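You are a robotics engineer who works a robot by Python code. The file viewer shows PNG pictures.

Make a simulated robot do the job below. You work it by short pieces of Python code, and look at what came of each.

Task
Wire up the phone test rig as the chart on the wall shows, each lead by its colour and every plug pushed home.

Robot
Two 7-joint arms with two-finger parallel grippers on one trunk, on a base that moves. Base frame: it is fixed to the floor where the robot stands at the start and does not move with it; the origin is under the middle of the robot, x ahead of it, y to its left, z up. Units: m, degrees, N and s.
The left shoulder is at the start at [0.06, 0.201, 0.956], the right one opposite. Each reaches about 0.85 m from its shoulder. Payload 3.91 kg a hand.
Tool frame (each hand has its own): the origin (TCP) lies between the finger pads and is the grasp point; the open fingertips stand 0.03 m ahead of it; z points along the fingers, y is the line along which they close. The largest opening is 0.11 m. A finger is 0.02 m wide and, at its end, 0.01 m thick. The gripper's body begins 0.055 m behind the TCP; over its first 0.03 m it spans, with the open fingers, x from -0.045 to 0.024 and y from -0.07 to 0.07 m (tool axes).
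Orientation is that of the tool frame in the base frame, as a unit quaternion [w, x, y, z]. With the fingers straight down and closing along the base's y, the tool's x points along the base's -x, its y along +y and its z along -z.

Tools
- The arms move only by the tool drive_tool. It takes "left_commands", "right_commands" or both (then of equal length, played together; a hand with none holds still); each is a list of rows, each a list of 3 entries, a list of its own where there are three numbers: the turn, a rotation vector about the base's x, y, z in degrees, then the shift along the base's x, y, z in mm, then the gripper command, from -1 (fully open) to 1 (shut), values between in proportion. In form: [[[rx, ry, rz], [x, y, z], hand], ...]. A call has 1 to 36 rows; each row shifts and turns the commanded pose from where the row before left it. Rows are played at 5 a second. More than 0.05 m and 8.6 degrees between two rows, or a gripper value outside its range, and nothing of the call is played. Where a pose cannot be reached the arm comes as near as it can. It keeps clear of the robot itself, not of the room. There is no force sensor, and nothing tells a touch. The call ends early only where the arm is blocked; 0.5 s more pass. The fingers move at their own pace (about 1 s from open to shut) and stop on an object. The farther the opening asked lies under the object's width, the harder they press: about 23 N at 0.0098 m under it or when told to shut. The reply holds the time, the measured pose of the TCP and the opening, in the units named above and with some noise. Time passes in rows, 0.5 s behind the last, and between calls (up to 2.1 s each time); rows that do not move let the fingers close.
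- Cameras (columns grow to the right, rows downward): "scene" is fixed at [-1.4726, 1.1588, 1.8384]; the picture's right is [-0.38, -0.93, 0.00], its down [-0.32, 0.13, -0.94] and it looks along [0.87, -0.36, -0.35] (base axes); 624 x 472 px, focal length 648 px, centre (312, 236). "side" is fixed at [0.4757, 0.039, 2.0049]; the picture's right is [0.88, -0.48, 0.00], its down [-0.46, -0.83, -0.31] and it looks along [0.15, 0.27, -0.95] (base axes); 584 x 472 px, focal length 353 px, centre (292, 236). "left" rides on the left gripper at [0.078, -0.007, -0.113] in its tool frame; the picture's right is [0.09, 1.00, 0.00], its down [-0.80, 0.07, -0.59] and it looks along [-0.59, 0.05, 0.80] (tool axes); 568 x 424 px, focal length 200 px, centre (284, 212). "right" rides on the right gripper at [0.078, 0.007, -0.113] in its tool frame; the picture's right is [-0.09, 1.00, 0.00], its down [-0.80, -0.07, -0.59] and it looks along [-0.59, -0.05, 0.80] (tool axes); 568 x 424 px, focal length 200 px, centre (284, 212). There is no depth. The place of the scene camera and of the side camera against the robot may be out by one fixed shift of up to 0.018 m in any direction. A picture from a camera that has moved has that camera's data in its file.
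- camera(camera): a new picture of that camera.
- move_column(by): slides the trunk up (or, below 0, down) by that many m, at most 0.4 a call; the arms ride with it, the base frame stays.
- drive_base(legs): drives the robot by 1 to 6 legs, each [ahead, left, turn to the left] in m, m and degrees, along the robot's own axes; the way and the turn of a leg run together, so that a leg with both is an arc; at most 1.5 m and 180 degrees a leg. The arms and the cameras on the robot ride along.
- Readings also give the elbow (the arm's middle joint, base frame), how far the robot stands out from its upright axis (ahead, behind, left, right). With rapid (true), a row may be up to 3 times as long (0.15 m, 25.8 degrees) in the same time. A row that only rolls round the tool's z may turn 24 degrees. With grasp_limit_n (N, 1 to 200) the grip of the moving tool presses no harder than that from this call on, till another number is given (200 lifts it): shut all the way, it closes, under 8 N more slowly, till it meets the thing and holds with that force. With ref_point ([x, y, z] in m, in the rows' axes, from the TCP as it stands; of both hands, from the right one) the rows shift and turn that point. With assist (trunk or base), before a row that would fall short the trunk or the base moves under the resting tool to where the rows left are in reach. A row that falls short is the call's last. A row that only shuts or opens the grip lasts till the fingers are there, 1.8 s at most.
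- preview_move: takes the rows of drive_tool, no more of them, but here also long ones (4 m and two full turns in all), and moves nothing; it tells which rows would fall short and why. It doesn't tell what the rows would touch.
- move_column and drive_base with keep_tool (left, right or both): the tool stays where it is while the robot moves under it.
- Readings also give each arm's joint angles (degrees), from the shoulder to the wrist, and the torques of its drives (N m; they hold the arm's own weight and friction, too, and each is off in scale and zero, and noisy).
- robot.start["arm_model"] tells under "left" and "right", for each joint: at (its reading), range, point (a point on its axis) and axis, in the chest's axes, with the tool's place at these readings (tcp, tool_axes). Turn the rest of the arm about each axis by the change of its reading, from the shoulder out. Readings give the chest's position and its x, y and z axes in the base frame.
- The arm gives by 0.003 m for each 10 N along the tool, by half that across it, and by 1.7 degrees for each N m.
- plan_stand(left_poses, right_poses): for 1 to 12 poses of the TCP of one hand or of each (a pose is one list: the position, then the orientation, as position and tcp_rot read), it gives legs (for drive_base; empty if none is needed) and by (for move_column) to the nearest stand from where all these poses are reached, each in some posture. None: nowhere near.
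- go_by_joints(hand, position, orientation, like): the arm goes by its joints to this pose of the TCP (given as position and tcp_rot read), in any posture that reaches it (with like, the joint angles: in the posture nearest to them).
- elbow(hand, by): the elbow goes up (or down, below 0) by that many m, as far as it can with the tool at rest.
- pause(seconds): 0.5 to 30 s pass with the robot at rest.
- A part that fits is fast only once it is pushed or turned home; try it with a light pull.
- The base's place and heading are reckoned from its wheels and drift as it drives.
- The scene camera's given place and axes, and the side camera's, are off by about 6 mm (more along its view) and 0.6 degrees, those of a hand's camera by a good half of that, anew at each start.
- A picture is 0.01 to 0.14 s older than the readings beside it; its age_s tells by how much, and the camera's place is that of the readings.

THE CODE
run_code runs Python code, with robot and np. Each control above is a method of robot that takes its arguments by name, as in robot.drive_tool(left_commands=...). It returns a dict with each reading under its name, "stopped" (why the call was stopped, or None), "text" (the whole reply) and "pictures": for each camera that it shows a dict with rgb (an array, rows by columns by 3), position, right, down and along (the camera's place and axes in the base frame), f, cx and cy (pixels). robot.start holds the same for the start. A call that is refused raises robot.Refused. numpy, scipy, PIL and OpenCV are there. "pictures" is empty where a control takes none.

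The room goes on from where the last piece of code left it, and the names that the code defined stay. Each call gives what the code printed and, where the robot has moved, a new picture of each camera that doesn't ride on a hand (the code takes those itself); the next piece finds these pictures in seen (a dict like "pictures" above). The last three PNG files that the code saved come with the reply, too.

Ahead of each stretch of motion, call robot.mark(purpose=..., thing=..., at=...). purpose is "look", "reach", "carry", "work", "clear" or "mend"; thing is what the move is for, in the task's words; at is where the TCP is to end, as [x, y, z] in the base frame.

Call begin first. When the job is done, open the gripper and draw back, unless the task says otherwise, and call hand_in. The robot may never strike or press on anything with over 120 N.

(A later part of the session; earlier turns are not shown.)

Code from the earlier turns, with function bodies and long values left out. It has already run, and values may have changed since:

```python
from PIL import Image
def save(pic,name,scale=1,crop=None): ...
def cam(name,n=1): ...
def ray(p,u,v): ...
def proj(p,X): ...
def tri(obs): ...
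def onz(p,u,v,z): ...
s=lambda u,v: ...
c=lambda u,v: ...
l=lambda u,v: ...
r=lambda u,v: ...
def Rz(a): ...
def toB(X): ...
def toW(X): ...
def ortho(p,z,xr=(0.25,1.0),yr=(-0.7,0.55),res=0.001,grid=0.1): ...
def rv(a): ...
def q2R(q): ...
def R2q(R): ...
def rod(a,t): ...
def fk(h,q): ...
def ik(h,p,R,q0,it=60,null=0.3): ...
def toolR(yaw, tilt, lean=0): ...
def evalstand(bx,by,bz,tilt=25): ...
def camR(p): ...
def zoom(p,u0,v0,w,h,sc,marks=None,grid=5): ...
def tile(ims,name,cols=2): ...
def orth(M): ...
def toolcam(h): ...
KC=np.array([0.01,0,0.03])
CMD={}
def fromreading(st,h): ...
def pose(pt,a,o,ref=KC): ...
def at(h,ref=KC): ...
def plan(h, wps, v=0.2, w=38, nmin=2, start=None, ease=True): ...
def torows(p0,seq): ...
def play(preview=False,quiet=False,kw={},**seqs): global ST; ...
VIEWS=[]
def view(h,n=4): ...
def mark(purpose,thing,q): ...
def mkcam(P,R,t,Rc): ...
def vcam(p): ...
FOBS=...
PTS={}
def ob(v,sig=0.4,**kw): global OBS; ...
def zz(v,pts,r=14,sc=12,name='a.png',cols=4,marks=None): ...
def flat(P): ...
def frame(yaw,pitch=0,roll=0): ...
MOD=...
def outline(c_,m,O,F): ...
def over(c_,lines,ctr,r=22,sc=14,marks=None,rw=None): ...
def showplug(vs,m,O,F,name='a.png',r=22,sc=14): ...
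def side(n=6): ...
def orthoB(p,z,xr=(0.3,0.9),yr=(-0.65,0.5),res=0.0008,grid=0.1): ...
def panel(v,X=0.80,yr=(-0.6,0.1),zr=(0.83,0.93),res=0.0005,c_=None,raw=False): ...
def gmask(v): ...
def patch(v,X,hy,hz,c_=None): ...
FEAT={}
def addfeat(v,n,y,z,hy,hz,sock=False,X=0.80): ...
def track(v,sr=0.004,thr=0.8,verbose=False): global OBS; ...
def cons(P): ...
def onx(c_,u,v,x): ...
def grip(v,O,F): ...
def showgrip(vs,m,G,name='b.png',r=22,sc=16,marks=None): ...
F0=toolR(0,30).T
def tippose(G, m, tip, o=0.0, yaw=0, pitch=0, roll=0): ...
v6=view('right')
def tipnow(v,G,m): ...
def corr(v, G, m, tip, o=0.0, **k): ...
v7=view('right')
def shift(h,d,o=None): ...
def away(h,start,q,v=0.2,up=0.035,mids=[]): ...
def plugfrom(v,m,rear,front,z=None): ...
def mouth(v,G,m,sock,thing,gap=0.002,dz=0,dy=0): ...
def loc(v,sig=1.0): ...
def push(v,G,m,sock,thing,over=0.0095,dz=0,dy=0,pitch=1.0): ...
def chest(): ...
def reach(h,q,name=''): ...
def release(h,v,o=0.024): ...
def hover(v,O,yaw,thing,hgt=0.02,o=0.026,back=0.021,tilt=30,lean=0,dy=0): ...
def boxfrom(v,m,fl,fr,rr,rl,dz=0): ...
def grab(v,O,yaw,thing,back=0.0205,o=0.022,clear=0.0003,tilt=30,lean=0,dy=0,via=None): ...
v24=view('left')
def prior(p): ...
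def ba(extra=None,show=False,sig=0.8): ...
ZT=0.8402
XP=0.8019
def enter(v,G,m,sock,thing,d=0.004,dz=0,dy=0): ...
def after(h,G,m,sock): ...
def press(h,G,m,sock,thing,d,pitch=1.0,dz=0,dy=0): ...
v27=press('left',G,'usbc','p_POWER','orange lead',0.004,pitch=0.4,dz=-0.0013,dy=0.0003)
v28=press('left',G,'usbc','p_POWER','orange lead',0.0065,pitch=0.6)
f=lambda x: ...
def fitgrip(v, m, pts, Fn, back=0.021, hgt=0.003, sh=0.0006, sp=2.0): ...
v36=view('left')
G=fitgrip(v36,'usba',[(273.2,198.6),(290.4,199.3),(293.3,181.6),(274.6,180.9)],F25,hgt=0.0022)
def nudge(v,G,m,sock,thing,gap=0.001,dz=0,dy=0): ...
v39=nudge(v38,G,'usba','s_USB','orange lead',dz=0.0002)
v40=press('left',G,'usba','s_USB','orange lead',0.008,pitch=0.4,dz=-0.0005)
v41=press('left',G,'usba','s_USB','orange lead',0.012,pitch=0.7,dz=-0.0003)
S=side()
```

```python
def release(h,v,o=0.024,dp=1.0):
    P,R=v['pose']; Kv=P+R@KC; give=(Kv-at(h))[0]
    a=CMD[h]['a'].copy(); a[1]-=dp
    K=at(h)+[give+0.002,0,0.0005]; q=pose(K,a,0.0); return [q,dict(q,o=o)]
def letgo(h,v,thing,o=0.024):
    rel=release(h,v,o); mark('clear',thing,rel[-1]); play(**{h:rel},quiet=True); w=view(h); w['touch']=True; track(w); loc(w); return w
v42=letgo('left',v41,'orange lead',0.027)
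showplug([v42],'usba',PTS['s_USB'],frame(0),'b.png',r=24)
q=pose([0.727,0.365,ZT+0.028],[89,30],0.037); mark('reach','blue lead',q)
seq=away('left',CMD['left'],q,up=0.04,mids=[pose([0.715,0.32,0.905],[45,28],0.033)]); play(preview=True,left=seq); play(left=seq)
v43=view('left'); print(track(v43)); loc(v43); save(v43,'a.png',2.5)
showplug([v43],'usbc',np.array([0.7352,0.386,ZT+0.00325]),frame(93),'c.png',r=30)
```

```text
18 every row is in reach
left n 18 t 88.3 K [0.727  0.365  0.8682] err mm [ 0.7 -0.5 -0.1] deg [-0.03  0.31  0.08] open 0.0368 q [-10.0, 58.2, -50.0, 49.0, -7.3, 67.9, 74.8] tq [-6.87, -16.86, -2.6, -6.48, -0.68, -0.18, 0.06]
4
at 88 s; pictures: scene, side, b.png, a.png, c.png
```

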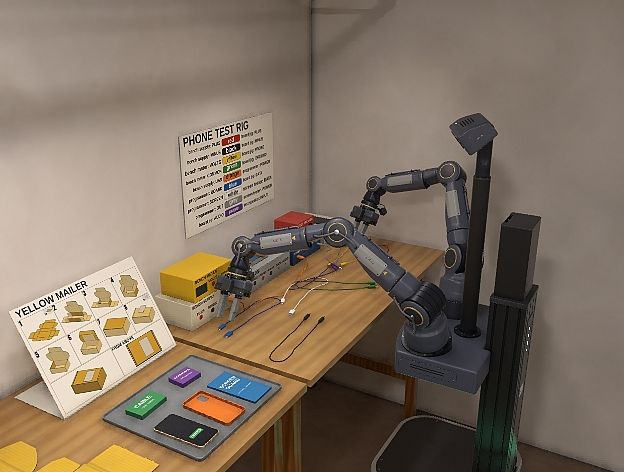

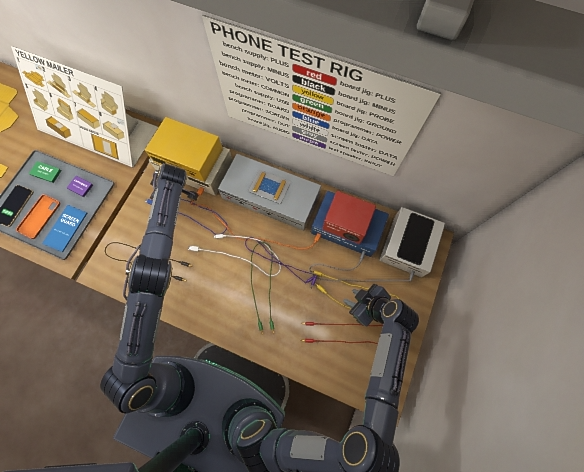

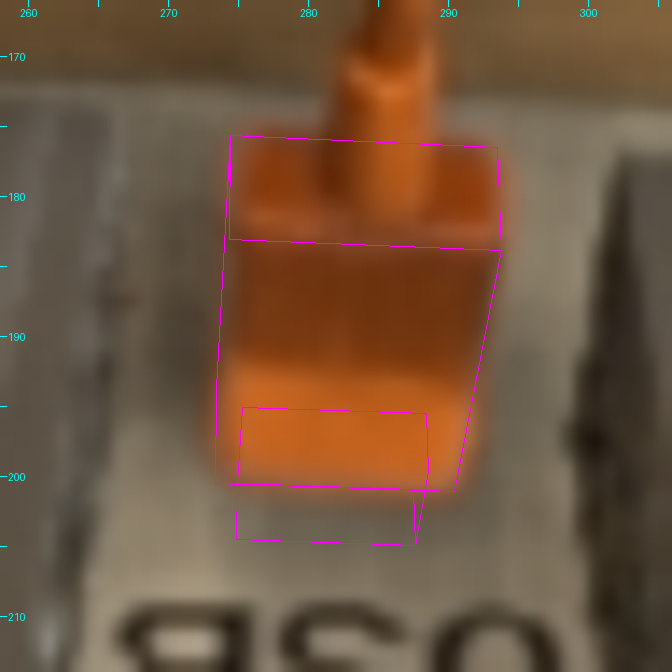

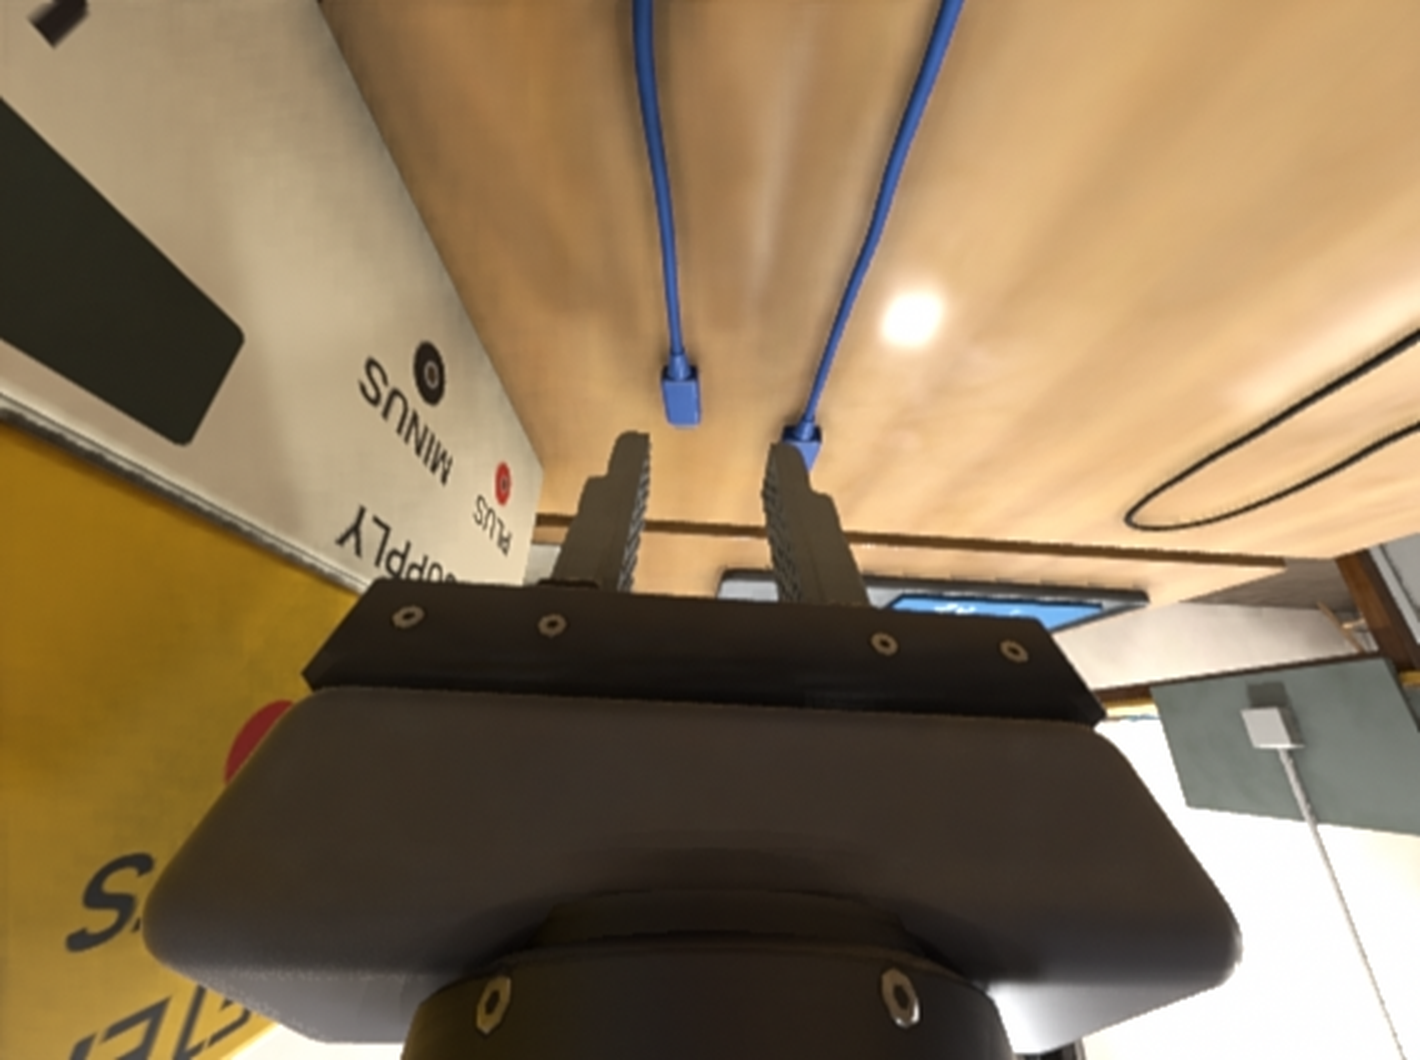

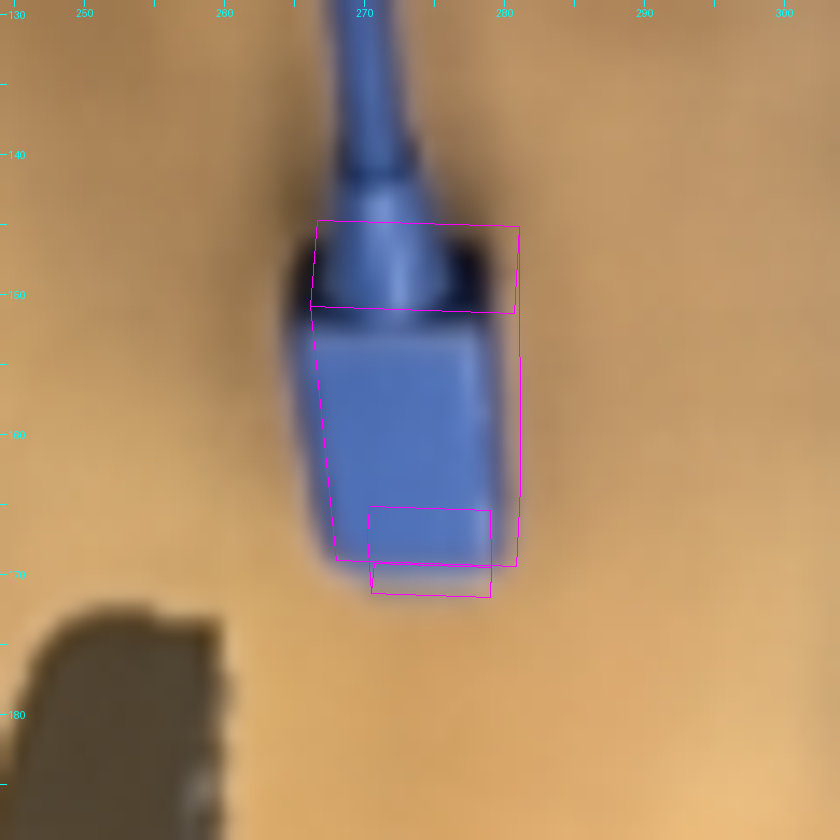

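```python
O,F,yaw=boxfrom(v43,'usbc',(267,170),(279.9,170.3),(279.1,152.5),(264.4,152.2))
print(v43['pose'][0]+v43['pose'][1]@KC)
v44=grab(v43,np.array([0.7282,O[1],O[2]]),90,'blue lead',back=0.0205,o=0.0375,clear=0.0003)
G=(KC+F0@[0.0205,0.0,0.0027],F0); showgrip([v44],'usbc',G,r=26,sc=16)
```

```text
L 0.0249 w 0.0122 0.0122 yaw 94.1 [0.7361 0.3875 0.8434]
[0.7267 0.3626 0.868 ]
left n 5 t 90.1 K [0.7285 0.369  0.8407] err mm [-0.6 -0.5 -0.9] deg [ 0.06  0.16 -0.16] open 0.0121 q [-8.7, 60.4, -49.8, 49.8, -6.9, 65.1, 76.5] tq [-6.64, -17.34, -2.74, -6.24, -0.66, -0.1, 0.05]
K [0.7282 0.3676 0.8397]
at 90 s; pictures: scene, side, b.png
```

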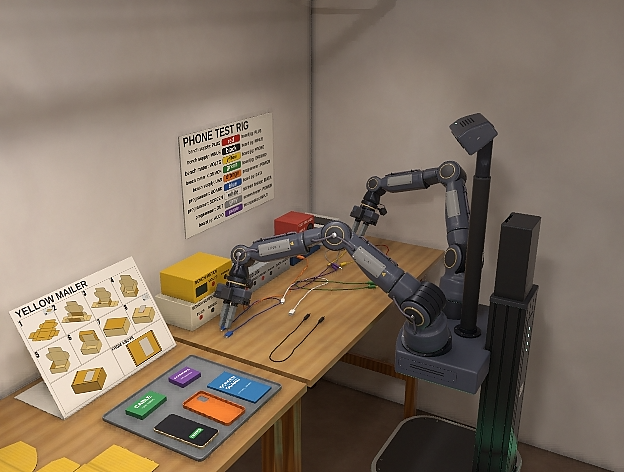

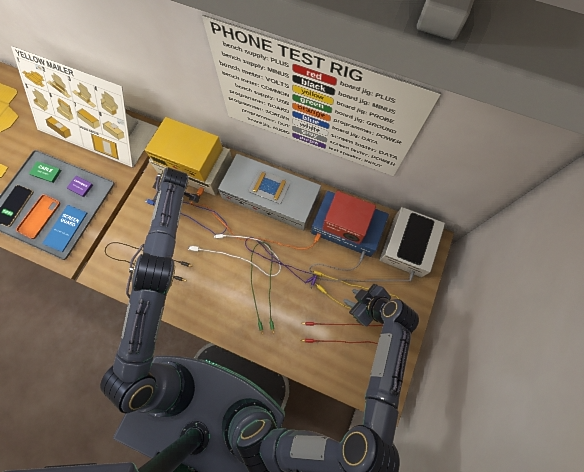

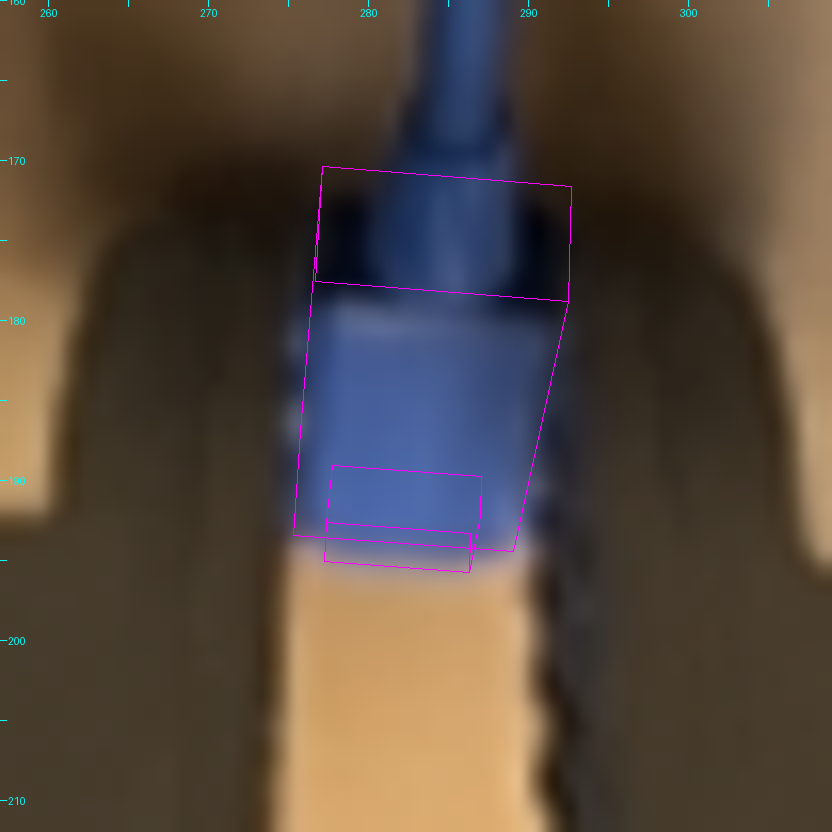

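```python
def carry(h,G,m,sock,thing,mids,gap=0.016,v=0.17,off=None,dz=0.001):
    off=np.array(off if off is not None else [-0.0015,0,-0.0005])
    q=tippose(G,m,PTS[sock]+[-gap,0,dz]-off); mark('carry',thing,q)
    seq=plan(h,mids+[dict(q,v=0.1)],v=v); print(robot.preview_move(**{h+'_commands':torows(CMD[h],seq[:36])})['text'])
    if len(seq)>36: play(**{h:seq[:len(seq)//2]},quiet=True); seq=seq[len(seq)//2:]
    play(**{h:seq}); w=view(h); n=track(w); loc(w); t,a=tipnow(w,G,m); print('feats',n,'tip-socket mm',((t-PTS[sock])*1000).round(2),'ang',a.round(2))
    showgrip([w],m,G,marks=[PTS[sock]],r=26,sc=16); save(w,'a.png',2.5); return w
G=(KC+F0@[0.0213,0.0,0.0031],F0)
v45=carry('left',G,'usbc','j_DATA','blue lead',[pose([0.705,0.362,0.868],[86,30],0),pose([0.695,0.25,0.945],[45,30],0),pose([0.72,0.04,0.935],[5,30],0),pose([0.742,-0.055,0.885],[0,30],0)])
```

```text
every row is in reach
left n 19 t 94.5 K [ 0.7592 -0.0621  0.869 ] err mm [-0.1 -2.   0.8] deg [ 0.23 -0.12 -0.16] open 0.0121 q [-36.5, 53.8, -23.6, 69.3, -16.0, 39.2, 30.4] tq [-5.92, -16.58, -0.75, -6.66, -0.36, -0.56, 0.11]
feats 22 tip-socket mm [-15.77  -1.75   1.35] ang [-0.12  0.09  0.16]
at 94 s; pictures: scene, side, b.png, a.png
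```

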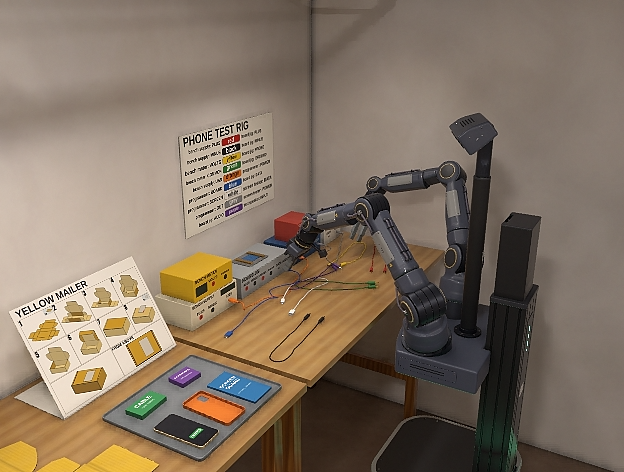

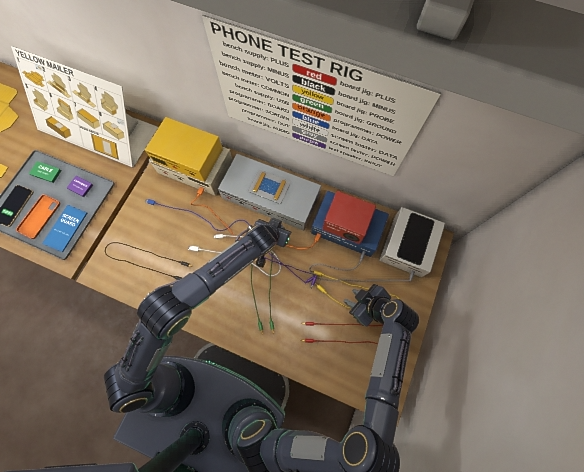

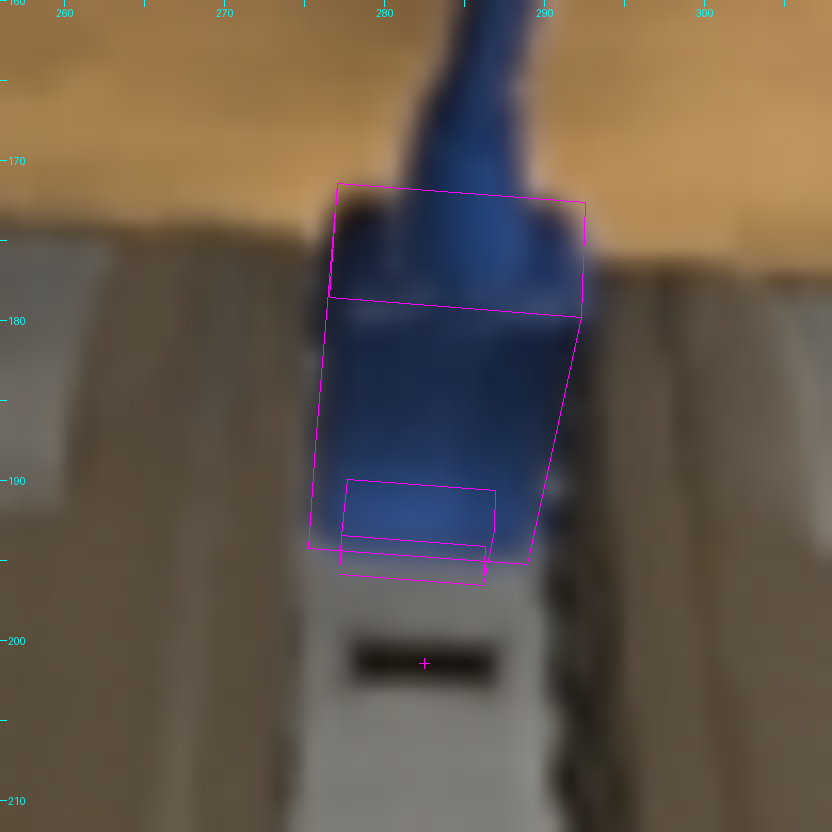

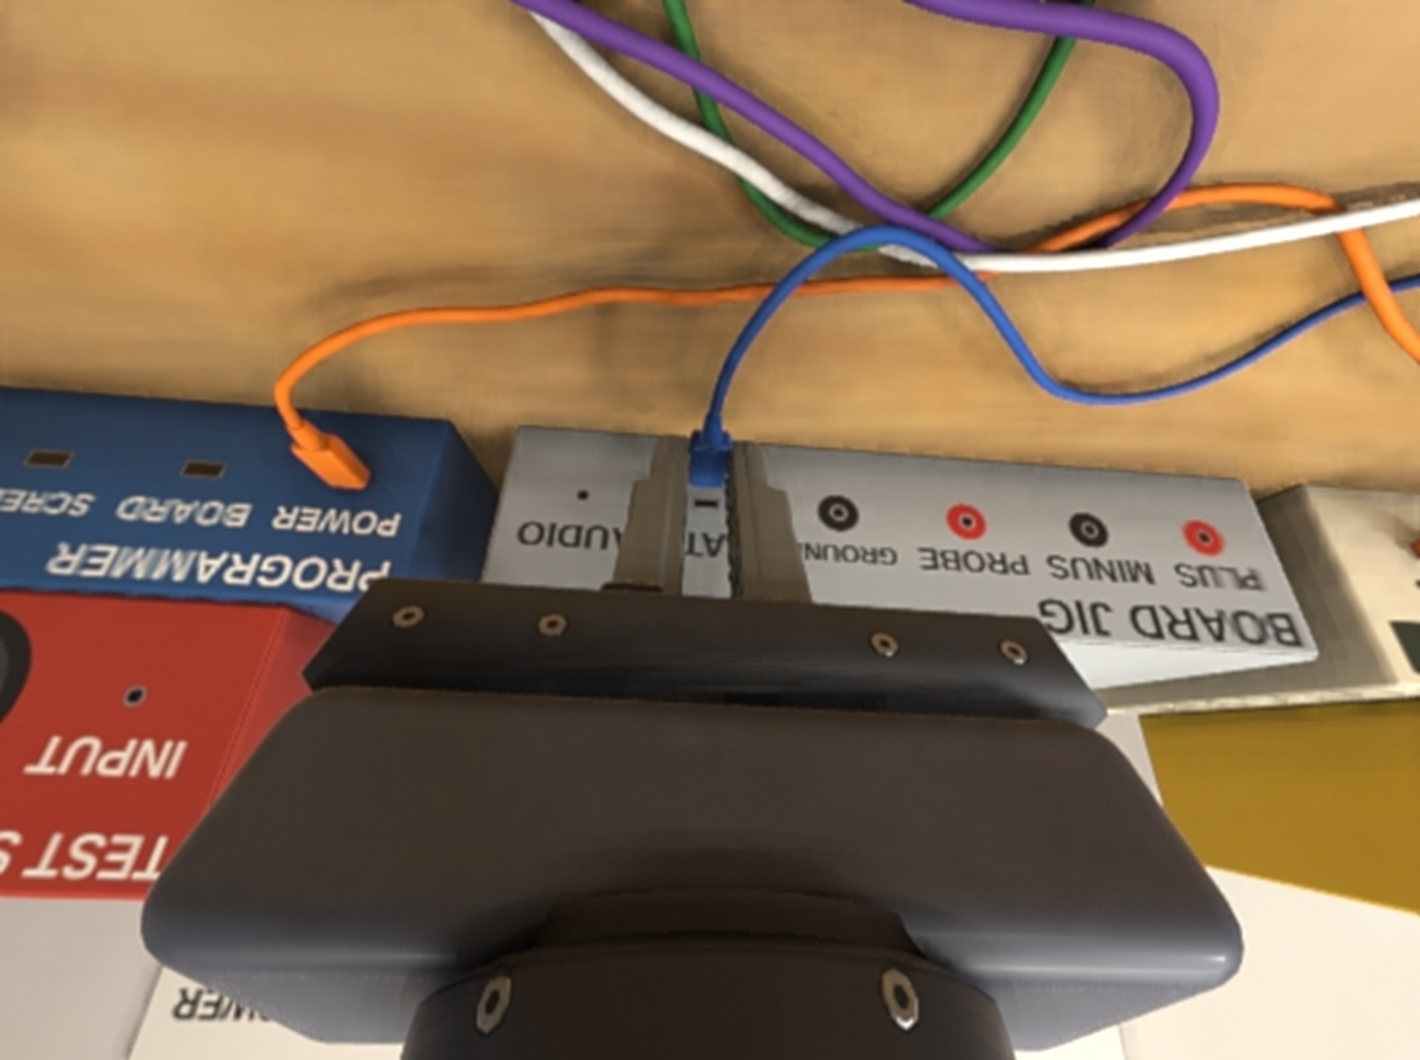

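```python
def insert(v,G,m,sock,thing,dz=0.0002,dy=0,over=0.0085,tol=0.00055):
    h=v['h']
    if sock in FEAT: FEAT[sock]['on']=False
    w=mouth(v,G,m,sock,thing,gap=0.003,dz=dz,dy=dy)
    for k in range(2):
        e=tipnow(w,G,m)[0]-PTS[sock]-[0,dy,dz]
        if max(abs(e[1]),abs(e[2]))<tol*(1+0.4*k): break
        w=nudge(w,G,m,sock,thing,gap=max(0.0018,-e[0]-0.0008),dz=dz,dy=dy)
    e=tipnow(w,G,m)[0]-PTS[sock]-[0,dy,dz]
    if max(abs(e[1]),abs(e[2]))>0.0011: print('NOT LINED UP',e); return w
    w2=press(h,G,m,sock,thing,-e[0]+MOD[m]['tip']+over,pitch=1.0,dz=-e[2]-0.0004,dy=-e[1])
    showgrip([w,w2],m,G,marks=[PTS[sock]],r=24,sc=14); return w2
panel(v45,X=XP,yr=(-0.36,0.2),zr=(0.83,1.02)).save('a.png')
showplug([v45],'usbc',PTS['p_POWER'],frame(0),'c.png',r=30)
v46=insert(v45,G,'usbc','j_DATA','blue lead')
```

```text
left n 3 t 95.3 K [ 0.772  -0.0603  0.8678] err mm [-1.  -0.6  1.5] deg [ 0.09 -0.1  -0.04] open 0.0121 q [-34.9, 55.2, -22.9, 66.1, -15.6, 40.5, 29.2] tq [-5.75, -16.29, -0.4, -6.65, -0.33, -0.61, 0.06]
feats 20 tip-socket mm [-3.68  0.88  0.48] ang [-0.07  0.03  0.16]
left n 1 t 96.0 K [ 0.7728 -0.0612  0.8675] err mm [-1.5 -1.7 -0.7] deg [ 0.23 -0.12 -0.16] open 0.0121 q [-34.9, 55.5, -22.9, 65.8, -15.6, 40.5, 29.3] tq [-6.3, -16.25, -0.68, -7.5, -0.34, -0.44, 0.12]
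feats 21 rms 0.09 tip-socket mm [-2.87 -0.36 -0.41] ang [-0.1   0.11  0.15] give mm [-2.  -1.2 -0.5]
left n 4 t 97.1 K [ 0.7907 -0.0608  0.8677] err mm [-9.4 -2.1  1.6] deg [ 0.27  1.33 -0.14] open 0.0121 q [-33.4, 57.1, -22.0, 62.0, -15.0, 42.9, 27.9] tq [-3.48, -17.71, -2.32, -12.73, -1.37, -4.1, 0.0]
feats 21 rms 0.1 tip-socket mm [ 5.91 -0.19  0.34] ang [-0.13 -0.41  0.19] give mm [-10.3  -1.4   0.4]
at 97 s; pictures: scene, side, a.png, c.png, b.png
```

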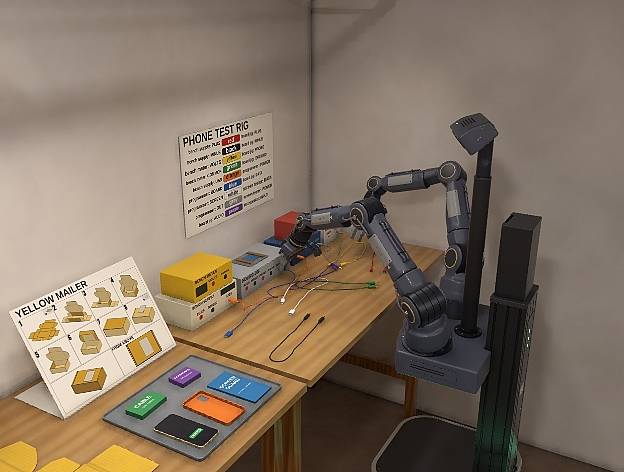

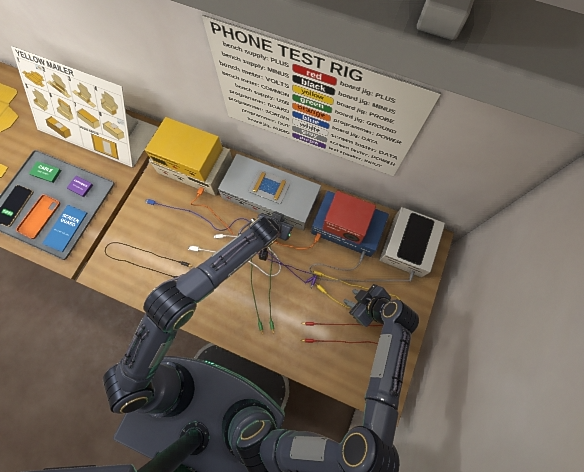

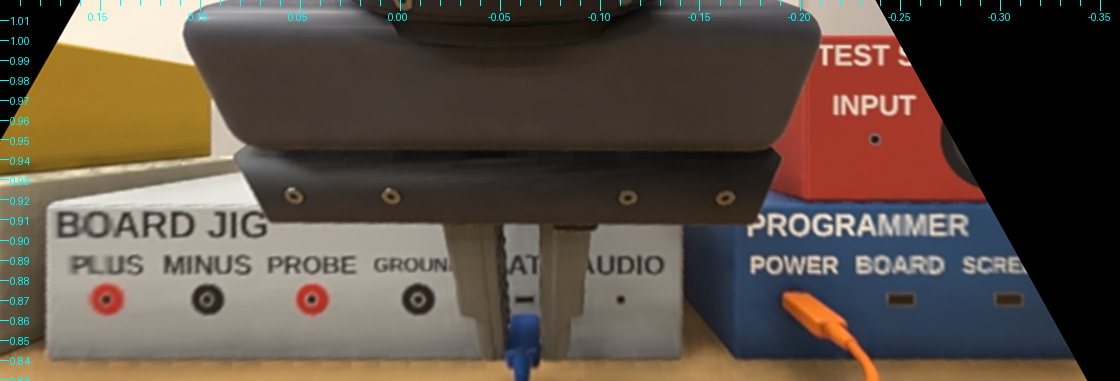

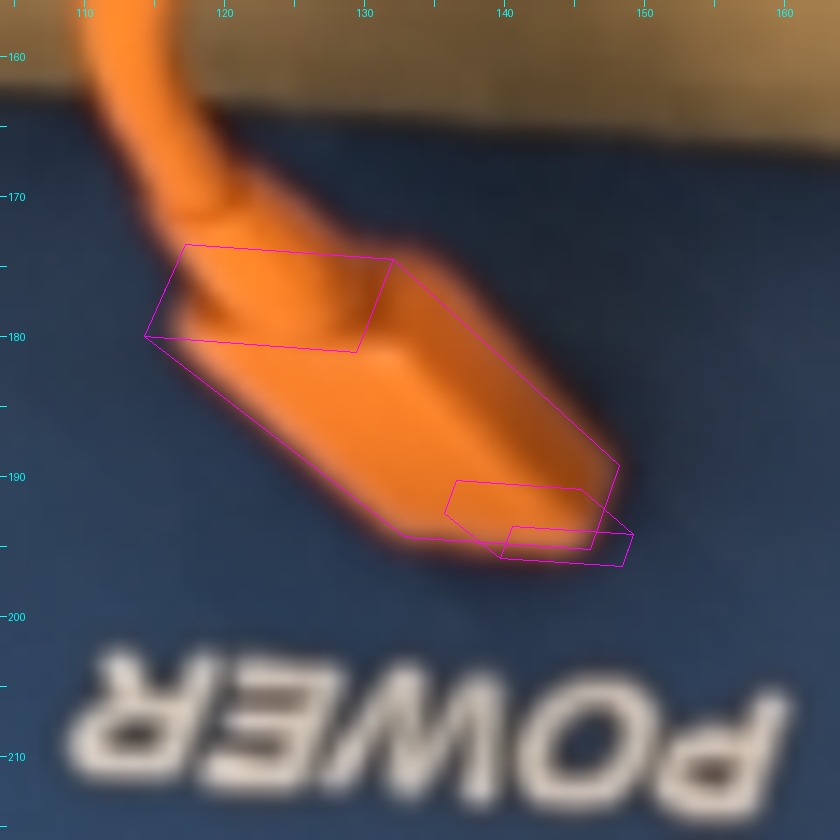

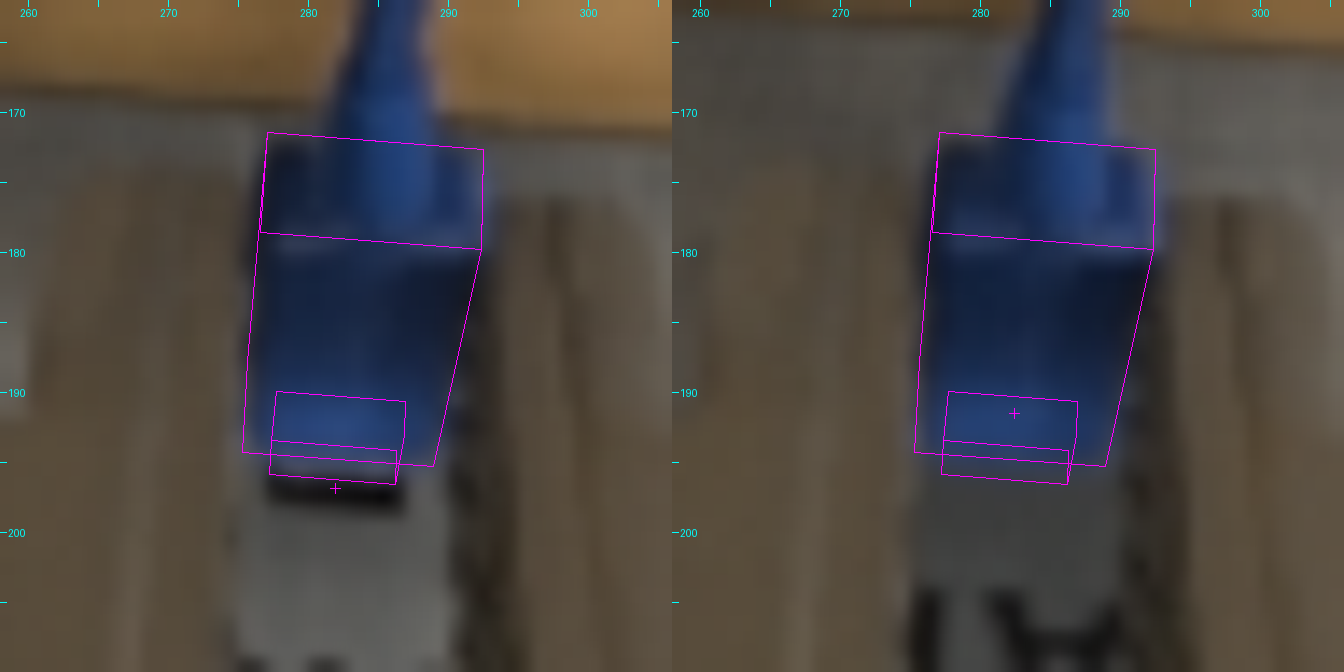

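```python
addfeat(v45,'k_INPUT',-0.2375,0.950,0.005,0.005,True,XP)
for n,y,z in [('k_in',-0.226,0.967),('k_ut',-0.247,0.967),('k_te',-0.224,0.992)]: addfeat(v45,n,y,z,0.0115,0.0075,X=XP)
addfeat(v45,'j_bo',0.158,0.907,0.013,0.008,X=XP);addfeat(v45,'p_pro',-0.195,0.907,0.012,0.007,X=XP);addfeat(v45,'p_mer',-0.268,0.907,0.014,0.007,X=XP)
for v_ in [v46,v28,v27,v6,v7,v41,v40]: track(v_)
v47=letgo('left',v46,'blue lead')
ql=pose([0.6885,0.396,ZT+0.028],[90,30],0.028); qr=pose([0.640,-0.212,ZT+0.055],[-35,30],0.026)
sl=away('left',CMD['left'],ql,up=0.05,mids=[pose([0.70,0.15,0.93],[35,30],0.026),pose([0.69,0.36,0.90],[82,30],0.028)])
sr=plan('right',[pose([0.63,-0.30,0.925],[20,30],0.028),qr]); sr=[dict(CMD['right'])]*3+sr
mark('reach','blue lead',ql); play(preview=True,left=sl,right=sr); play(left=sl,right=sr)
v48=view('left'); v49=view('right'); print(track(v48),track(v49)); ba(cons)
save(v49,'a.png',2.5); zoom(v49,224,80,130,110,10).save('b.png')
showplug([v48],'usba',np.array([0.6885,0.417,ZT+0.00375]),frame(90),'c.png',r=30)
```

```text
masked template k_in
masked template k_te
masked template p_pro
18 every row is in reach
left n 18 t 102.2 K [0.6885 0.396  0.8682] err mm [ 0.2 -0.2 -0.7] deg [-0.2   0.13 -0.01] open 0.0275 q [-11.4, 53.4, -53.5, 59.2, -6.7, 61.6, 72.3] tq [-6.55, -16.03, -3.0, -6.84, -0.7, -0.13, 0.03]
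right n 18 t 102.2 K [ 0.64   -0.212   0.8952] err mm [-1.   2.2 -1.5] deg [ 0.21  0.09 -0.28] open 0.0258 q [-27.4, 32.5, -4.3, 96.1, -53.2, 54.7, 88.3] tq [-3.37, -16.77, 2.11, -5.88, -0.39, -0.18, -0.12]
5 6
px rms 0.072 finger 0.66 view rms [0.39 0.6  0.49 0.04 0.01 0.03] hand-eye [ 2.74 -0.35 -1.29 -0.29 -0.13 -0.13 -1.05 -0.37  0.23  0.25  0.33  0.02]
at 102 s; pictures: scene, side, a.png, b.png, c.png
```

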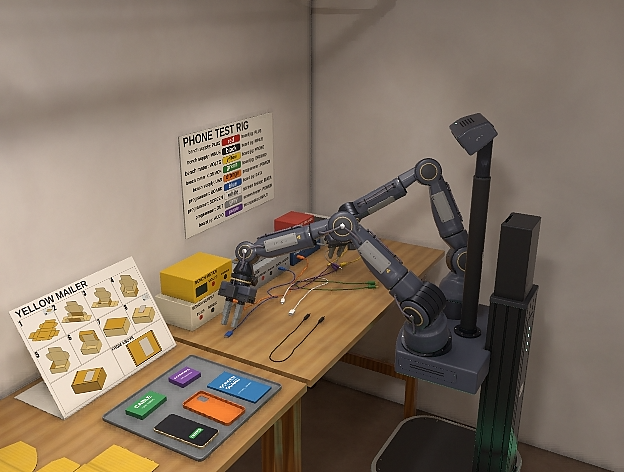

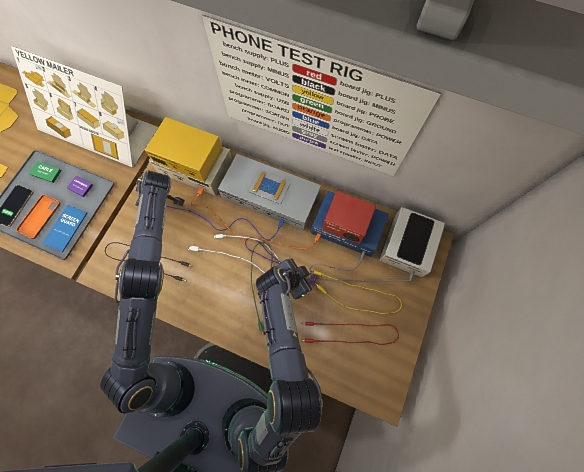

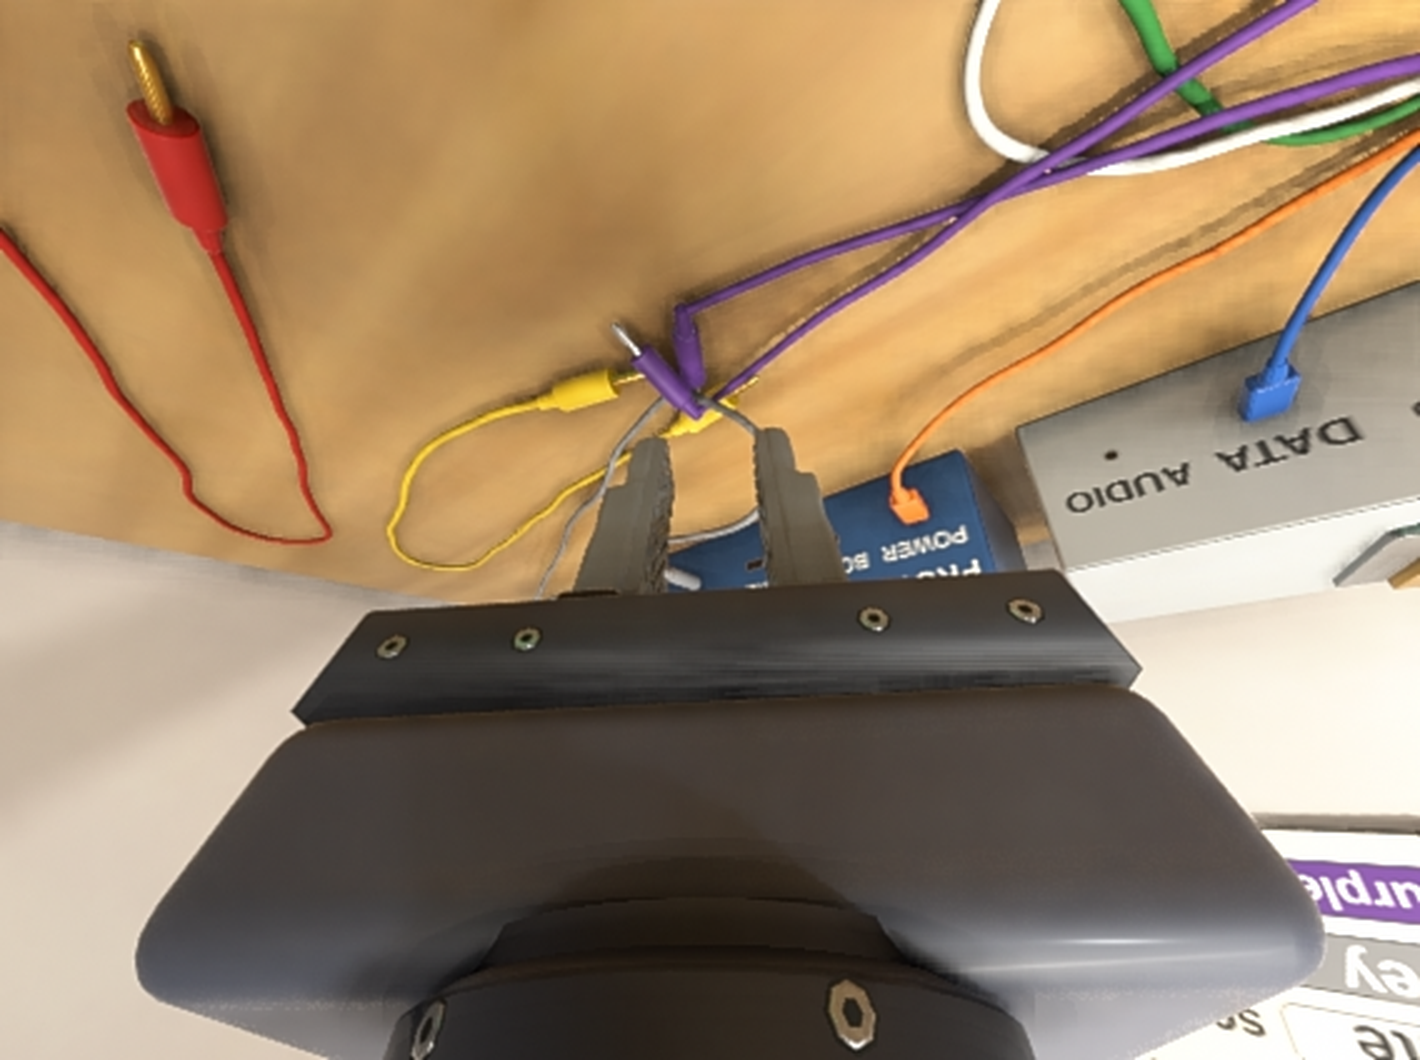

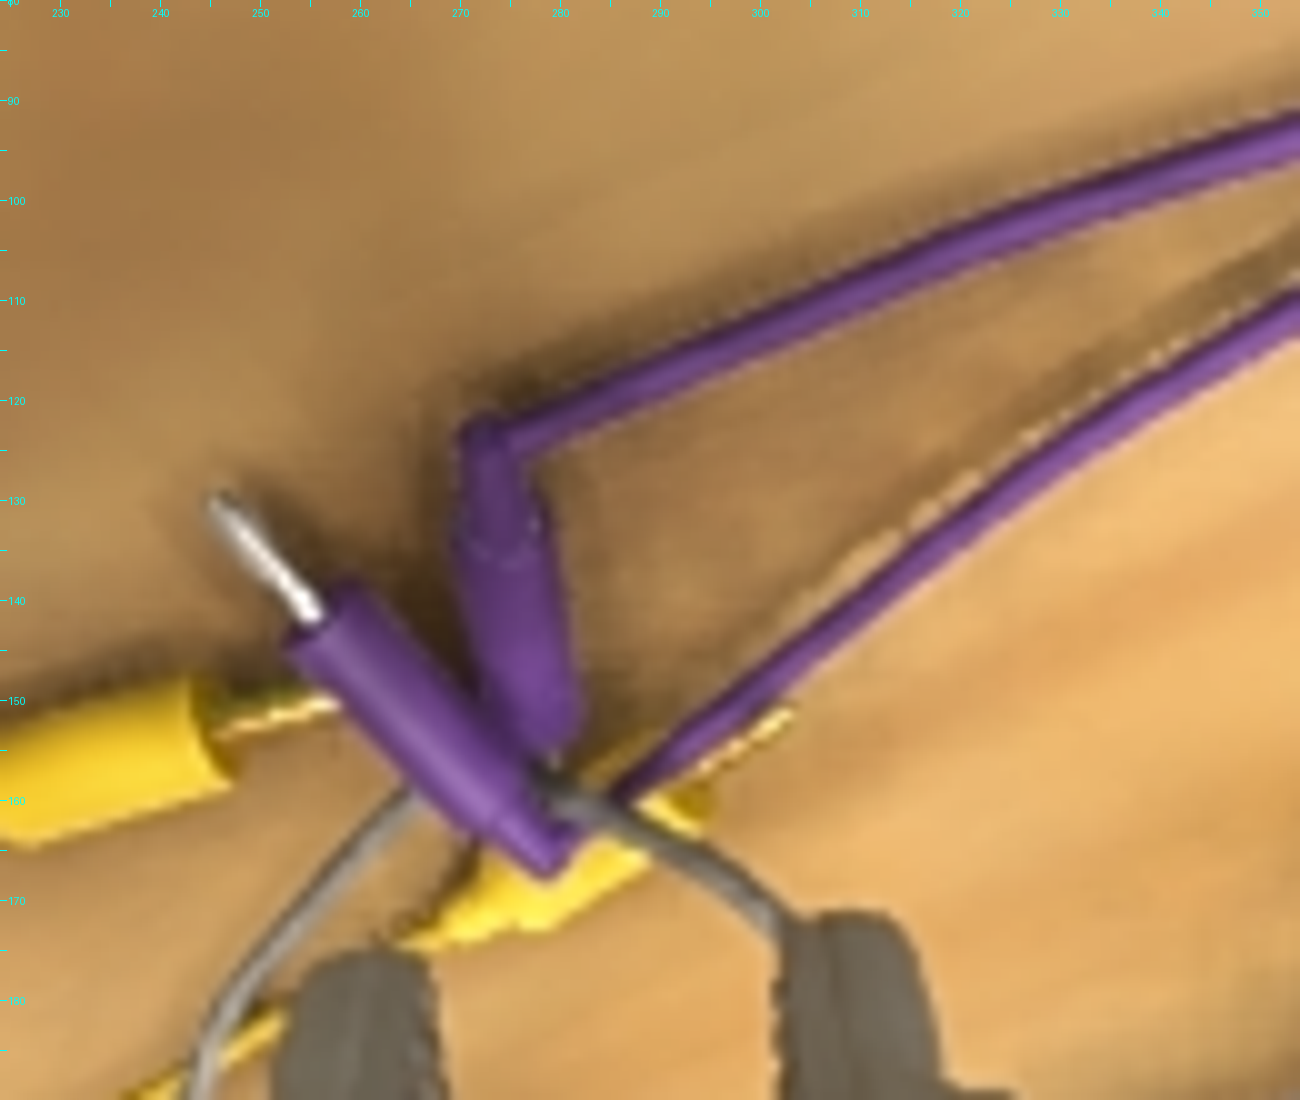

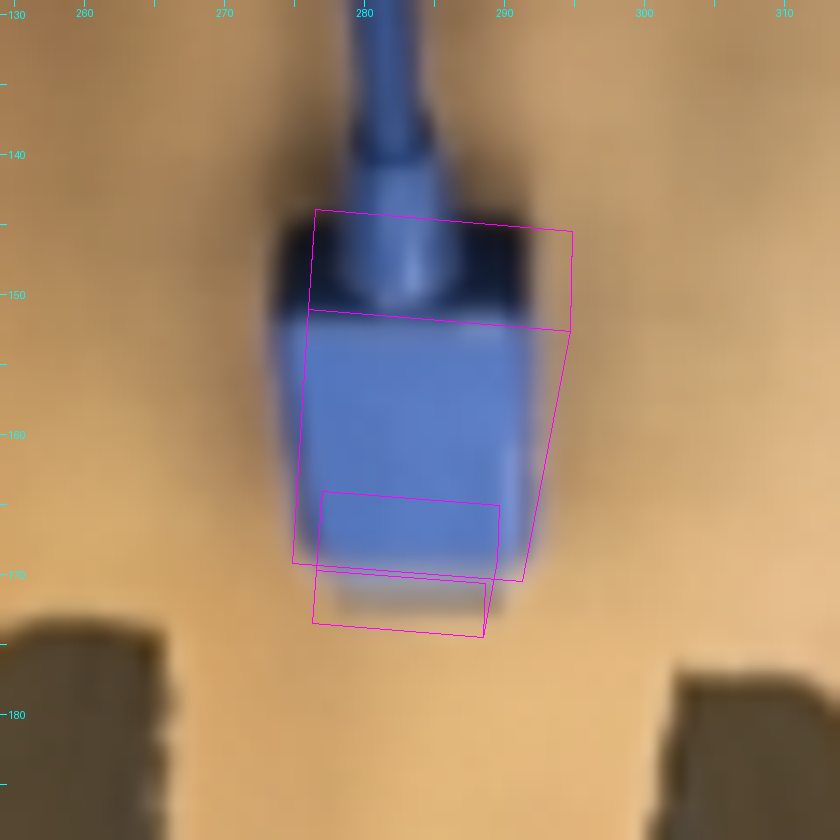

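```python
for h in FOBS: FOBS[h]=FOBS[h]*6
ba(cons); print({n:PTS[n] for n in PTS if n[2:].isupper()})
def planeX(c_,u,v,x): return onx(c_,u,v,x)
c_=vcam(v49)
for uv in [(278.5,166),(292,155),(310,141),(330,125),(350,111)]: print(uv,[onz(c_,*uv,z).round(4) for z in (0.843,0.85,0.857)])
print('b',[onz(c_,*uv,0.8445).round(4) for uv in [(273,123),(274.5,133),(277.5,150),(310,108.5),(340,97.5)]],'a tip',onz(c_,245.5,130,0.843))
c24=vcam(v24)
print('tail',tri([(c_,278.5,166),(c24,208.5,30)]))
for uv in [(270,28),(320,26),(370,26),(420,30)]: print(uv,[onz(c24,*uv,z).round(4) for z in (0.843,0.85,0.857)])
S=side(); orthoB(S,0.847,xr=(0.5,0.80),yr=(-0.35,0.1),res=0.00033,grid=0.02).save('a.png')
```

```text
px rms 0.072 finger 0.49 view rms [0.5  0.88 0.5  0.04 0.01 0.03] hand-eye [ 2.36 -0.24 -0.46 -0.3  -0.15 -0.15 -1.56 -0.6   1.22  0.22  0.31  0.  ]
{'j_AUDIO': array([ 0.8022, -0.1099,  0.8702]), 'j_DATA': array([ 0.8021, -0.0619,  0.8703]), 'j_GROUND': array([ 0.8022, -0.0088,  0.8703]), 'p_POWER': array([ 0.8025, -0.197 ,  0.8701]), 'p_BOARD': array([ 0.8025, -0.2503,  0.8702]), 't_DATA': array([ 0.8026, -0.4574,  0.8701]), 't_POWER': array([ 0.8027, -0.5273,  0.8701]), 'p_OUT': array([ 0.8027, -0.3574,  0.8701]), 'p_SCREEN': array([ 0.8025, -0.3044,  0.8702]), 'j_PROBE': array([0.8021, 0.0443, 0.8699]), 'j_MINUS': array([0.8021, 0.0964, 0.8704]), 'j_PLUS': array([0.8019, 0.1463, 0.8697]), 's_PLUS': array([0.8016, 0.3983, 0.8704]), 's_MINUS': array([0.8016, 0.3384, 0.8706]), 's_USB': array([0.8016, 0.2484, 0.8705]), 'k_INPUT': array([ 0.8024, -0.2373,  0.9503])}
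(278.5, 166) [array([ 0.6813, -0.2494,  0.843 ]), array([ 0.6742, -0.2434,  0.85  ]), array([ 0.667 , -0.2375,  0.857 ])]
(292, 155) [array([ 0.6769, -0.2265,  0.843 ]), array([ 0.67  , -0.2217,  0.85  ]), array([ 0.6631, -0.2169,  0.857 ])]
(310, 141) [array([ 0.6726, -0.2012,  0.843 ]), array([ 0.6659, -0.1976,  0.85  ]), array([ 0.6592, -0.1941,  0.857 ])]
(330, 125) [array([ 0.6682, -0.1773,  0.843 ]), array([ 0.6617, -0.1749,  0.85  ]), array([ 0.6553, -0.1726,  0.857 ])]
(350, 111) [array([ 0.6663, -0.1579,  0.843 ]), array([ 0.66  , -0.1566,  0.85  ]), array([ 0.6536, -0.1552,  0.857 ])]
b [array([ 0.6319, -0.2124,  0.8445]), array([ 0.641 , -0.2189,  0.8445]), array([ 0.6595, -0.2317,  0.8445]), array([ 0.6411, -0.1809,  0.8445]), array([ 0.6484, -0.1586,  0.8445])] a tip [ 0.6222 -0.2367  0.843 ]
tail (array([ 0.6686, -0.2381,  0.8559]), [array([0.6, 0.1]), array([-1.2, -1.4])])
(270, 28) [array([ 0.6717, -0.2128,  0.843 ]), array([ 0.6686, -0.2123,  0.85  ]), array([ 0.6654, -0.2119,  0.857 ])]
(320, 26) [array([ 0.6688, -0.19  ,  0.843 ]), array([ 0.6658, -0.1909,  0.85  ]), array([ 0.6629, -0.1918,  0.857 ])]
(370, 26) [array([ 0.6667, -0.1676,  0.843 ]), array([ 0.6638, -0.1699,  0.85  ]), array([ 0.661 , -0.1722,  0.857 ])]
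(420, 30) [array([ 0.6659, -0.1446,  0.843 ]), array([ 0.6631, -0.1483,  0.85  ]), array([ 0.6603, -0.152 ,  0.857 ])]
at 102 s; pictures: a.png
```

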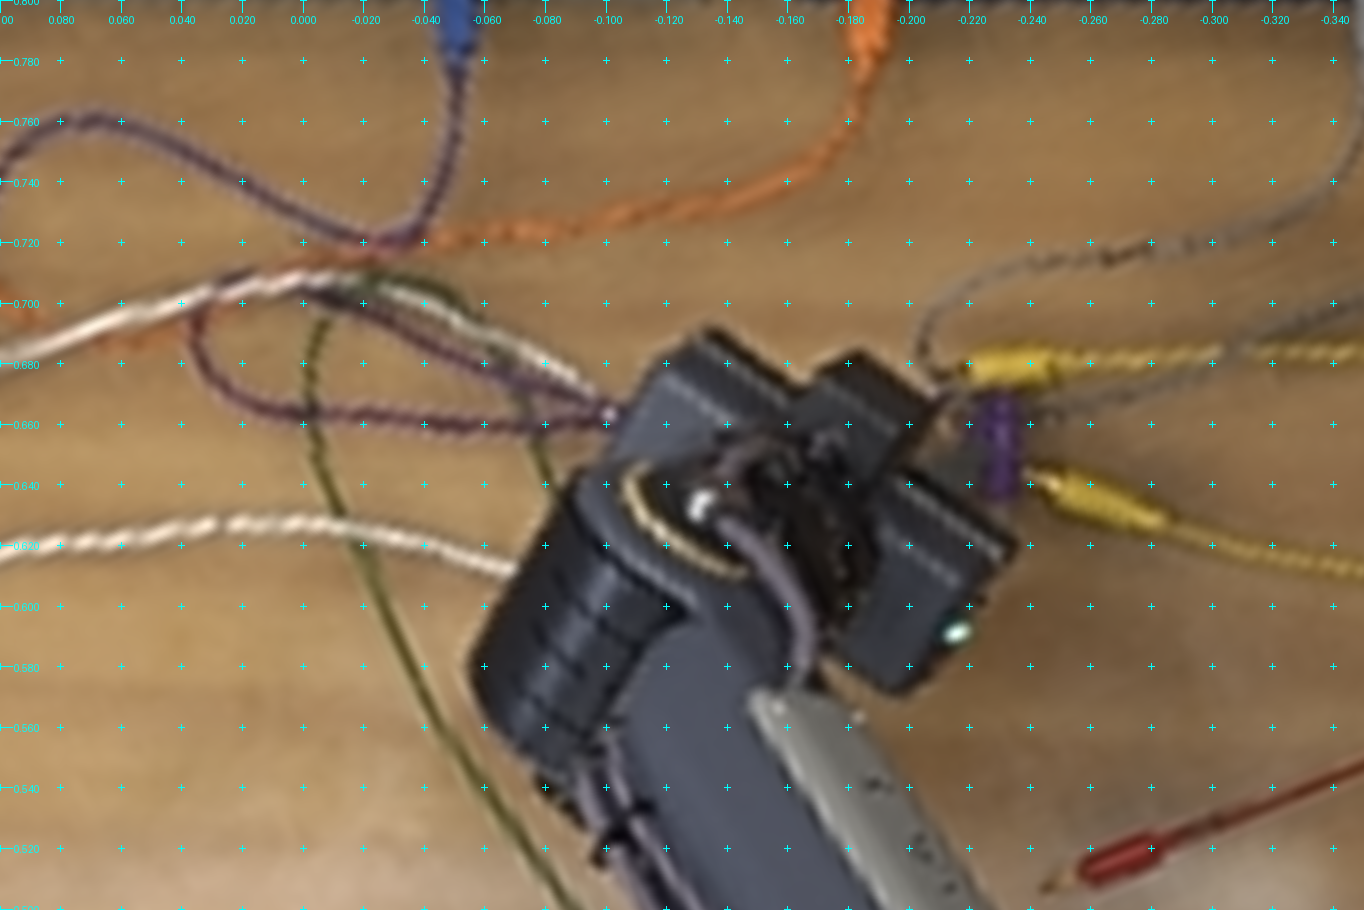

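```python
S=side()
im=orthoB(S,ZT+0.004,xr=(0.35,0.85),yr=(-0.65,0.55),res=0.0008)
print(type(im))
try:
    im.save('a.png')
except Exception as e:
    print(e); Image.fromarray(im).save('a.png')
save(VIEWS[49],'b.png',2)
save(VIEWS[48],'c.png',2)
print(len(VIEWS))
```

```text
<class 'PIL.Image.Image'>
54
at 102 s; pictures: a.png, b.png, c.png
```

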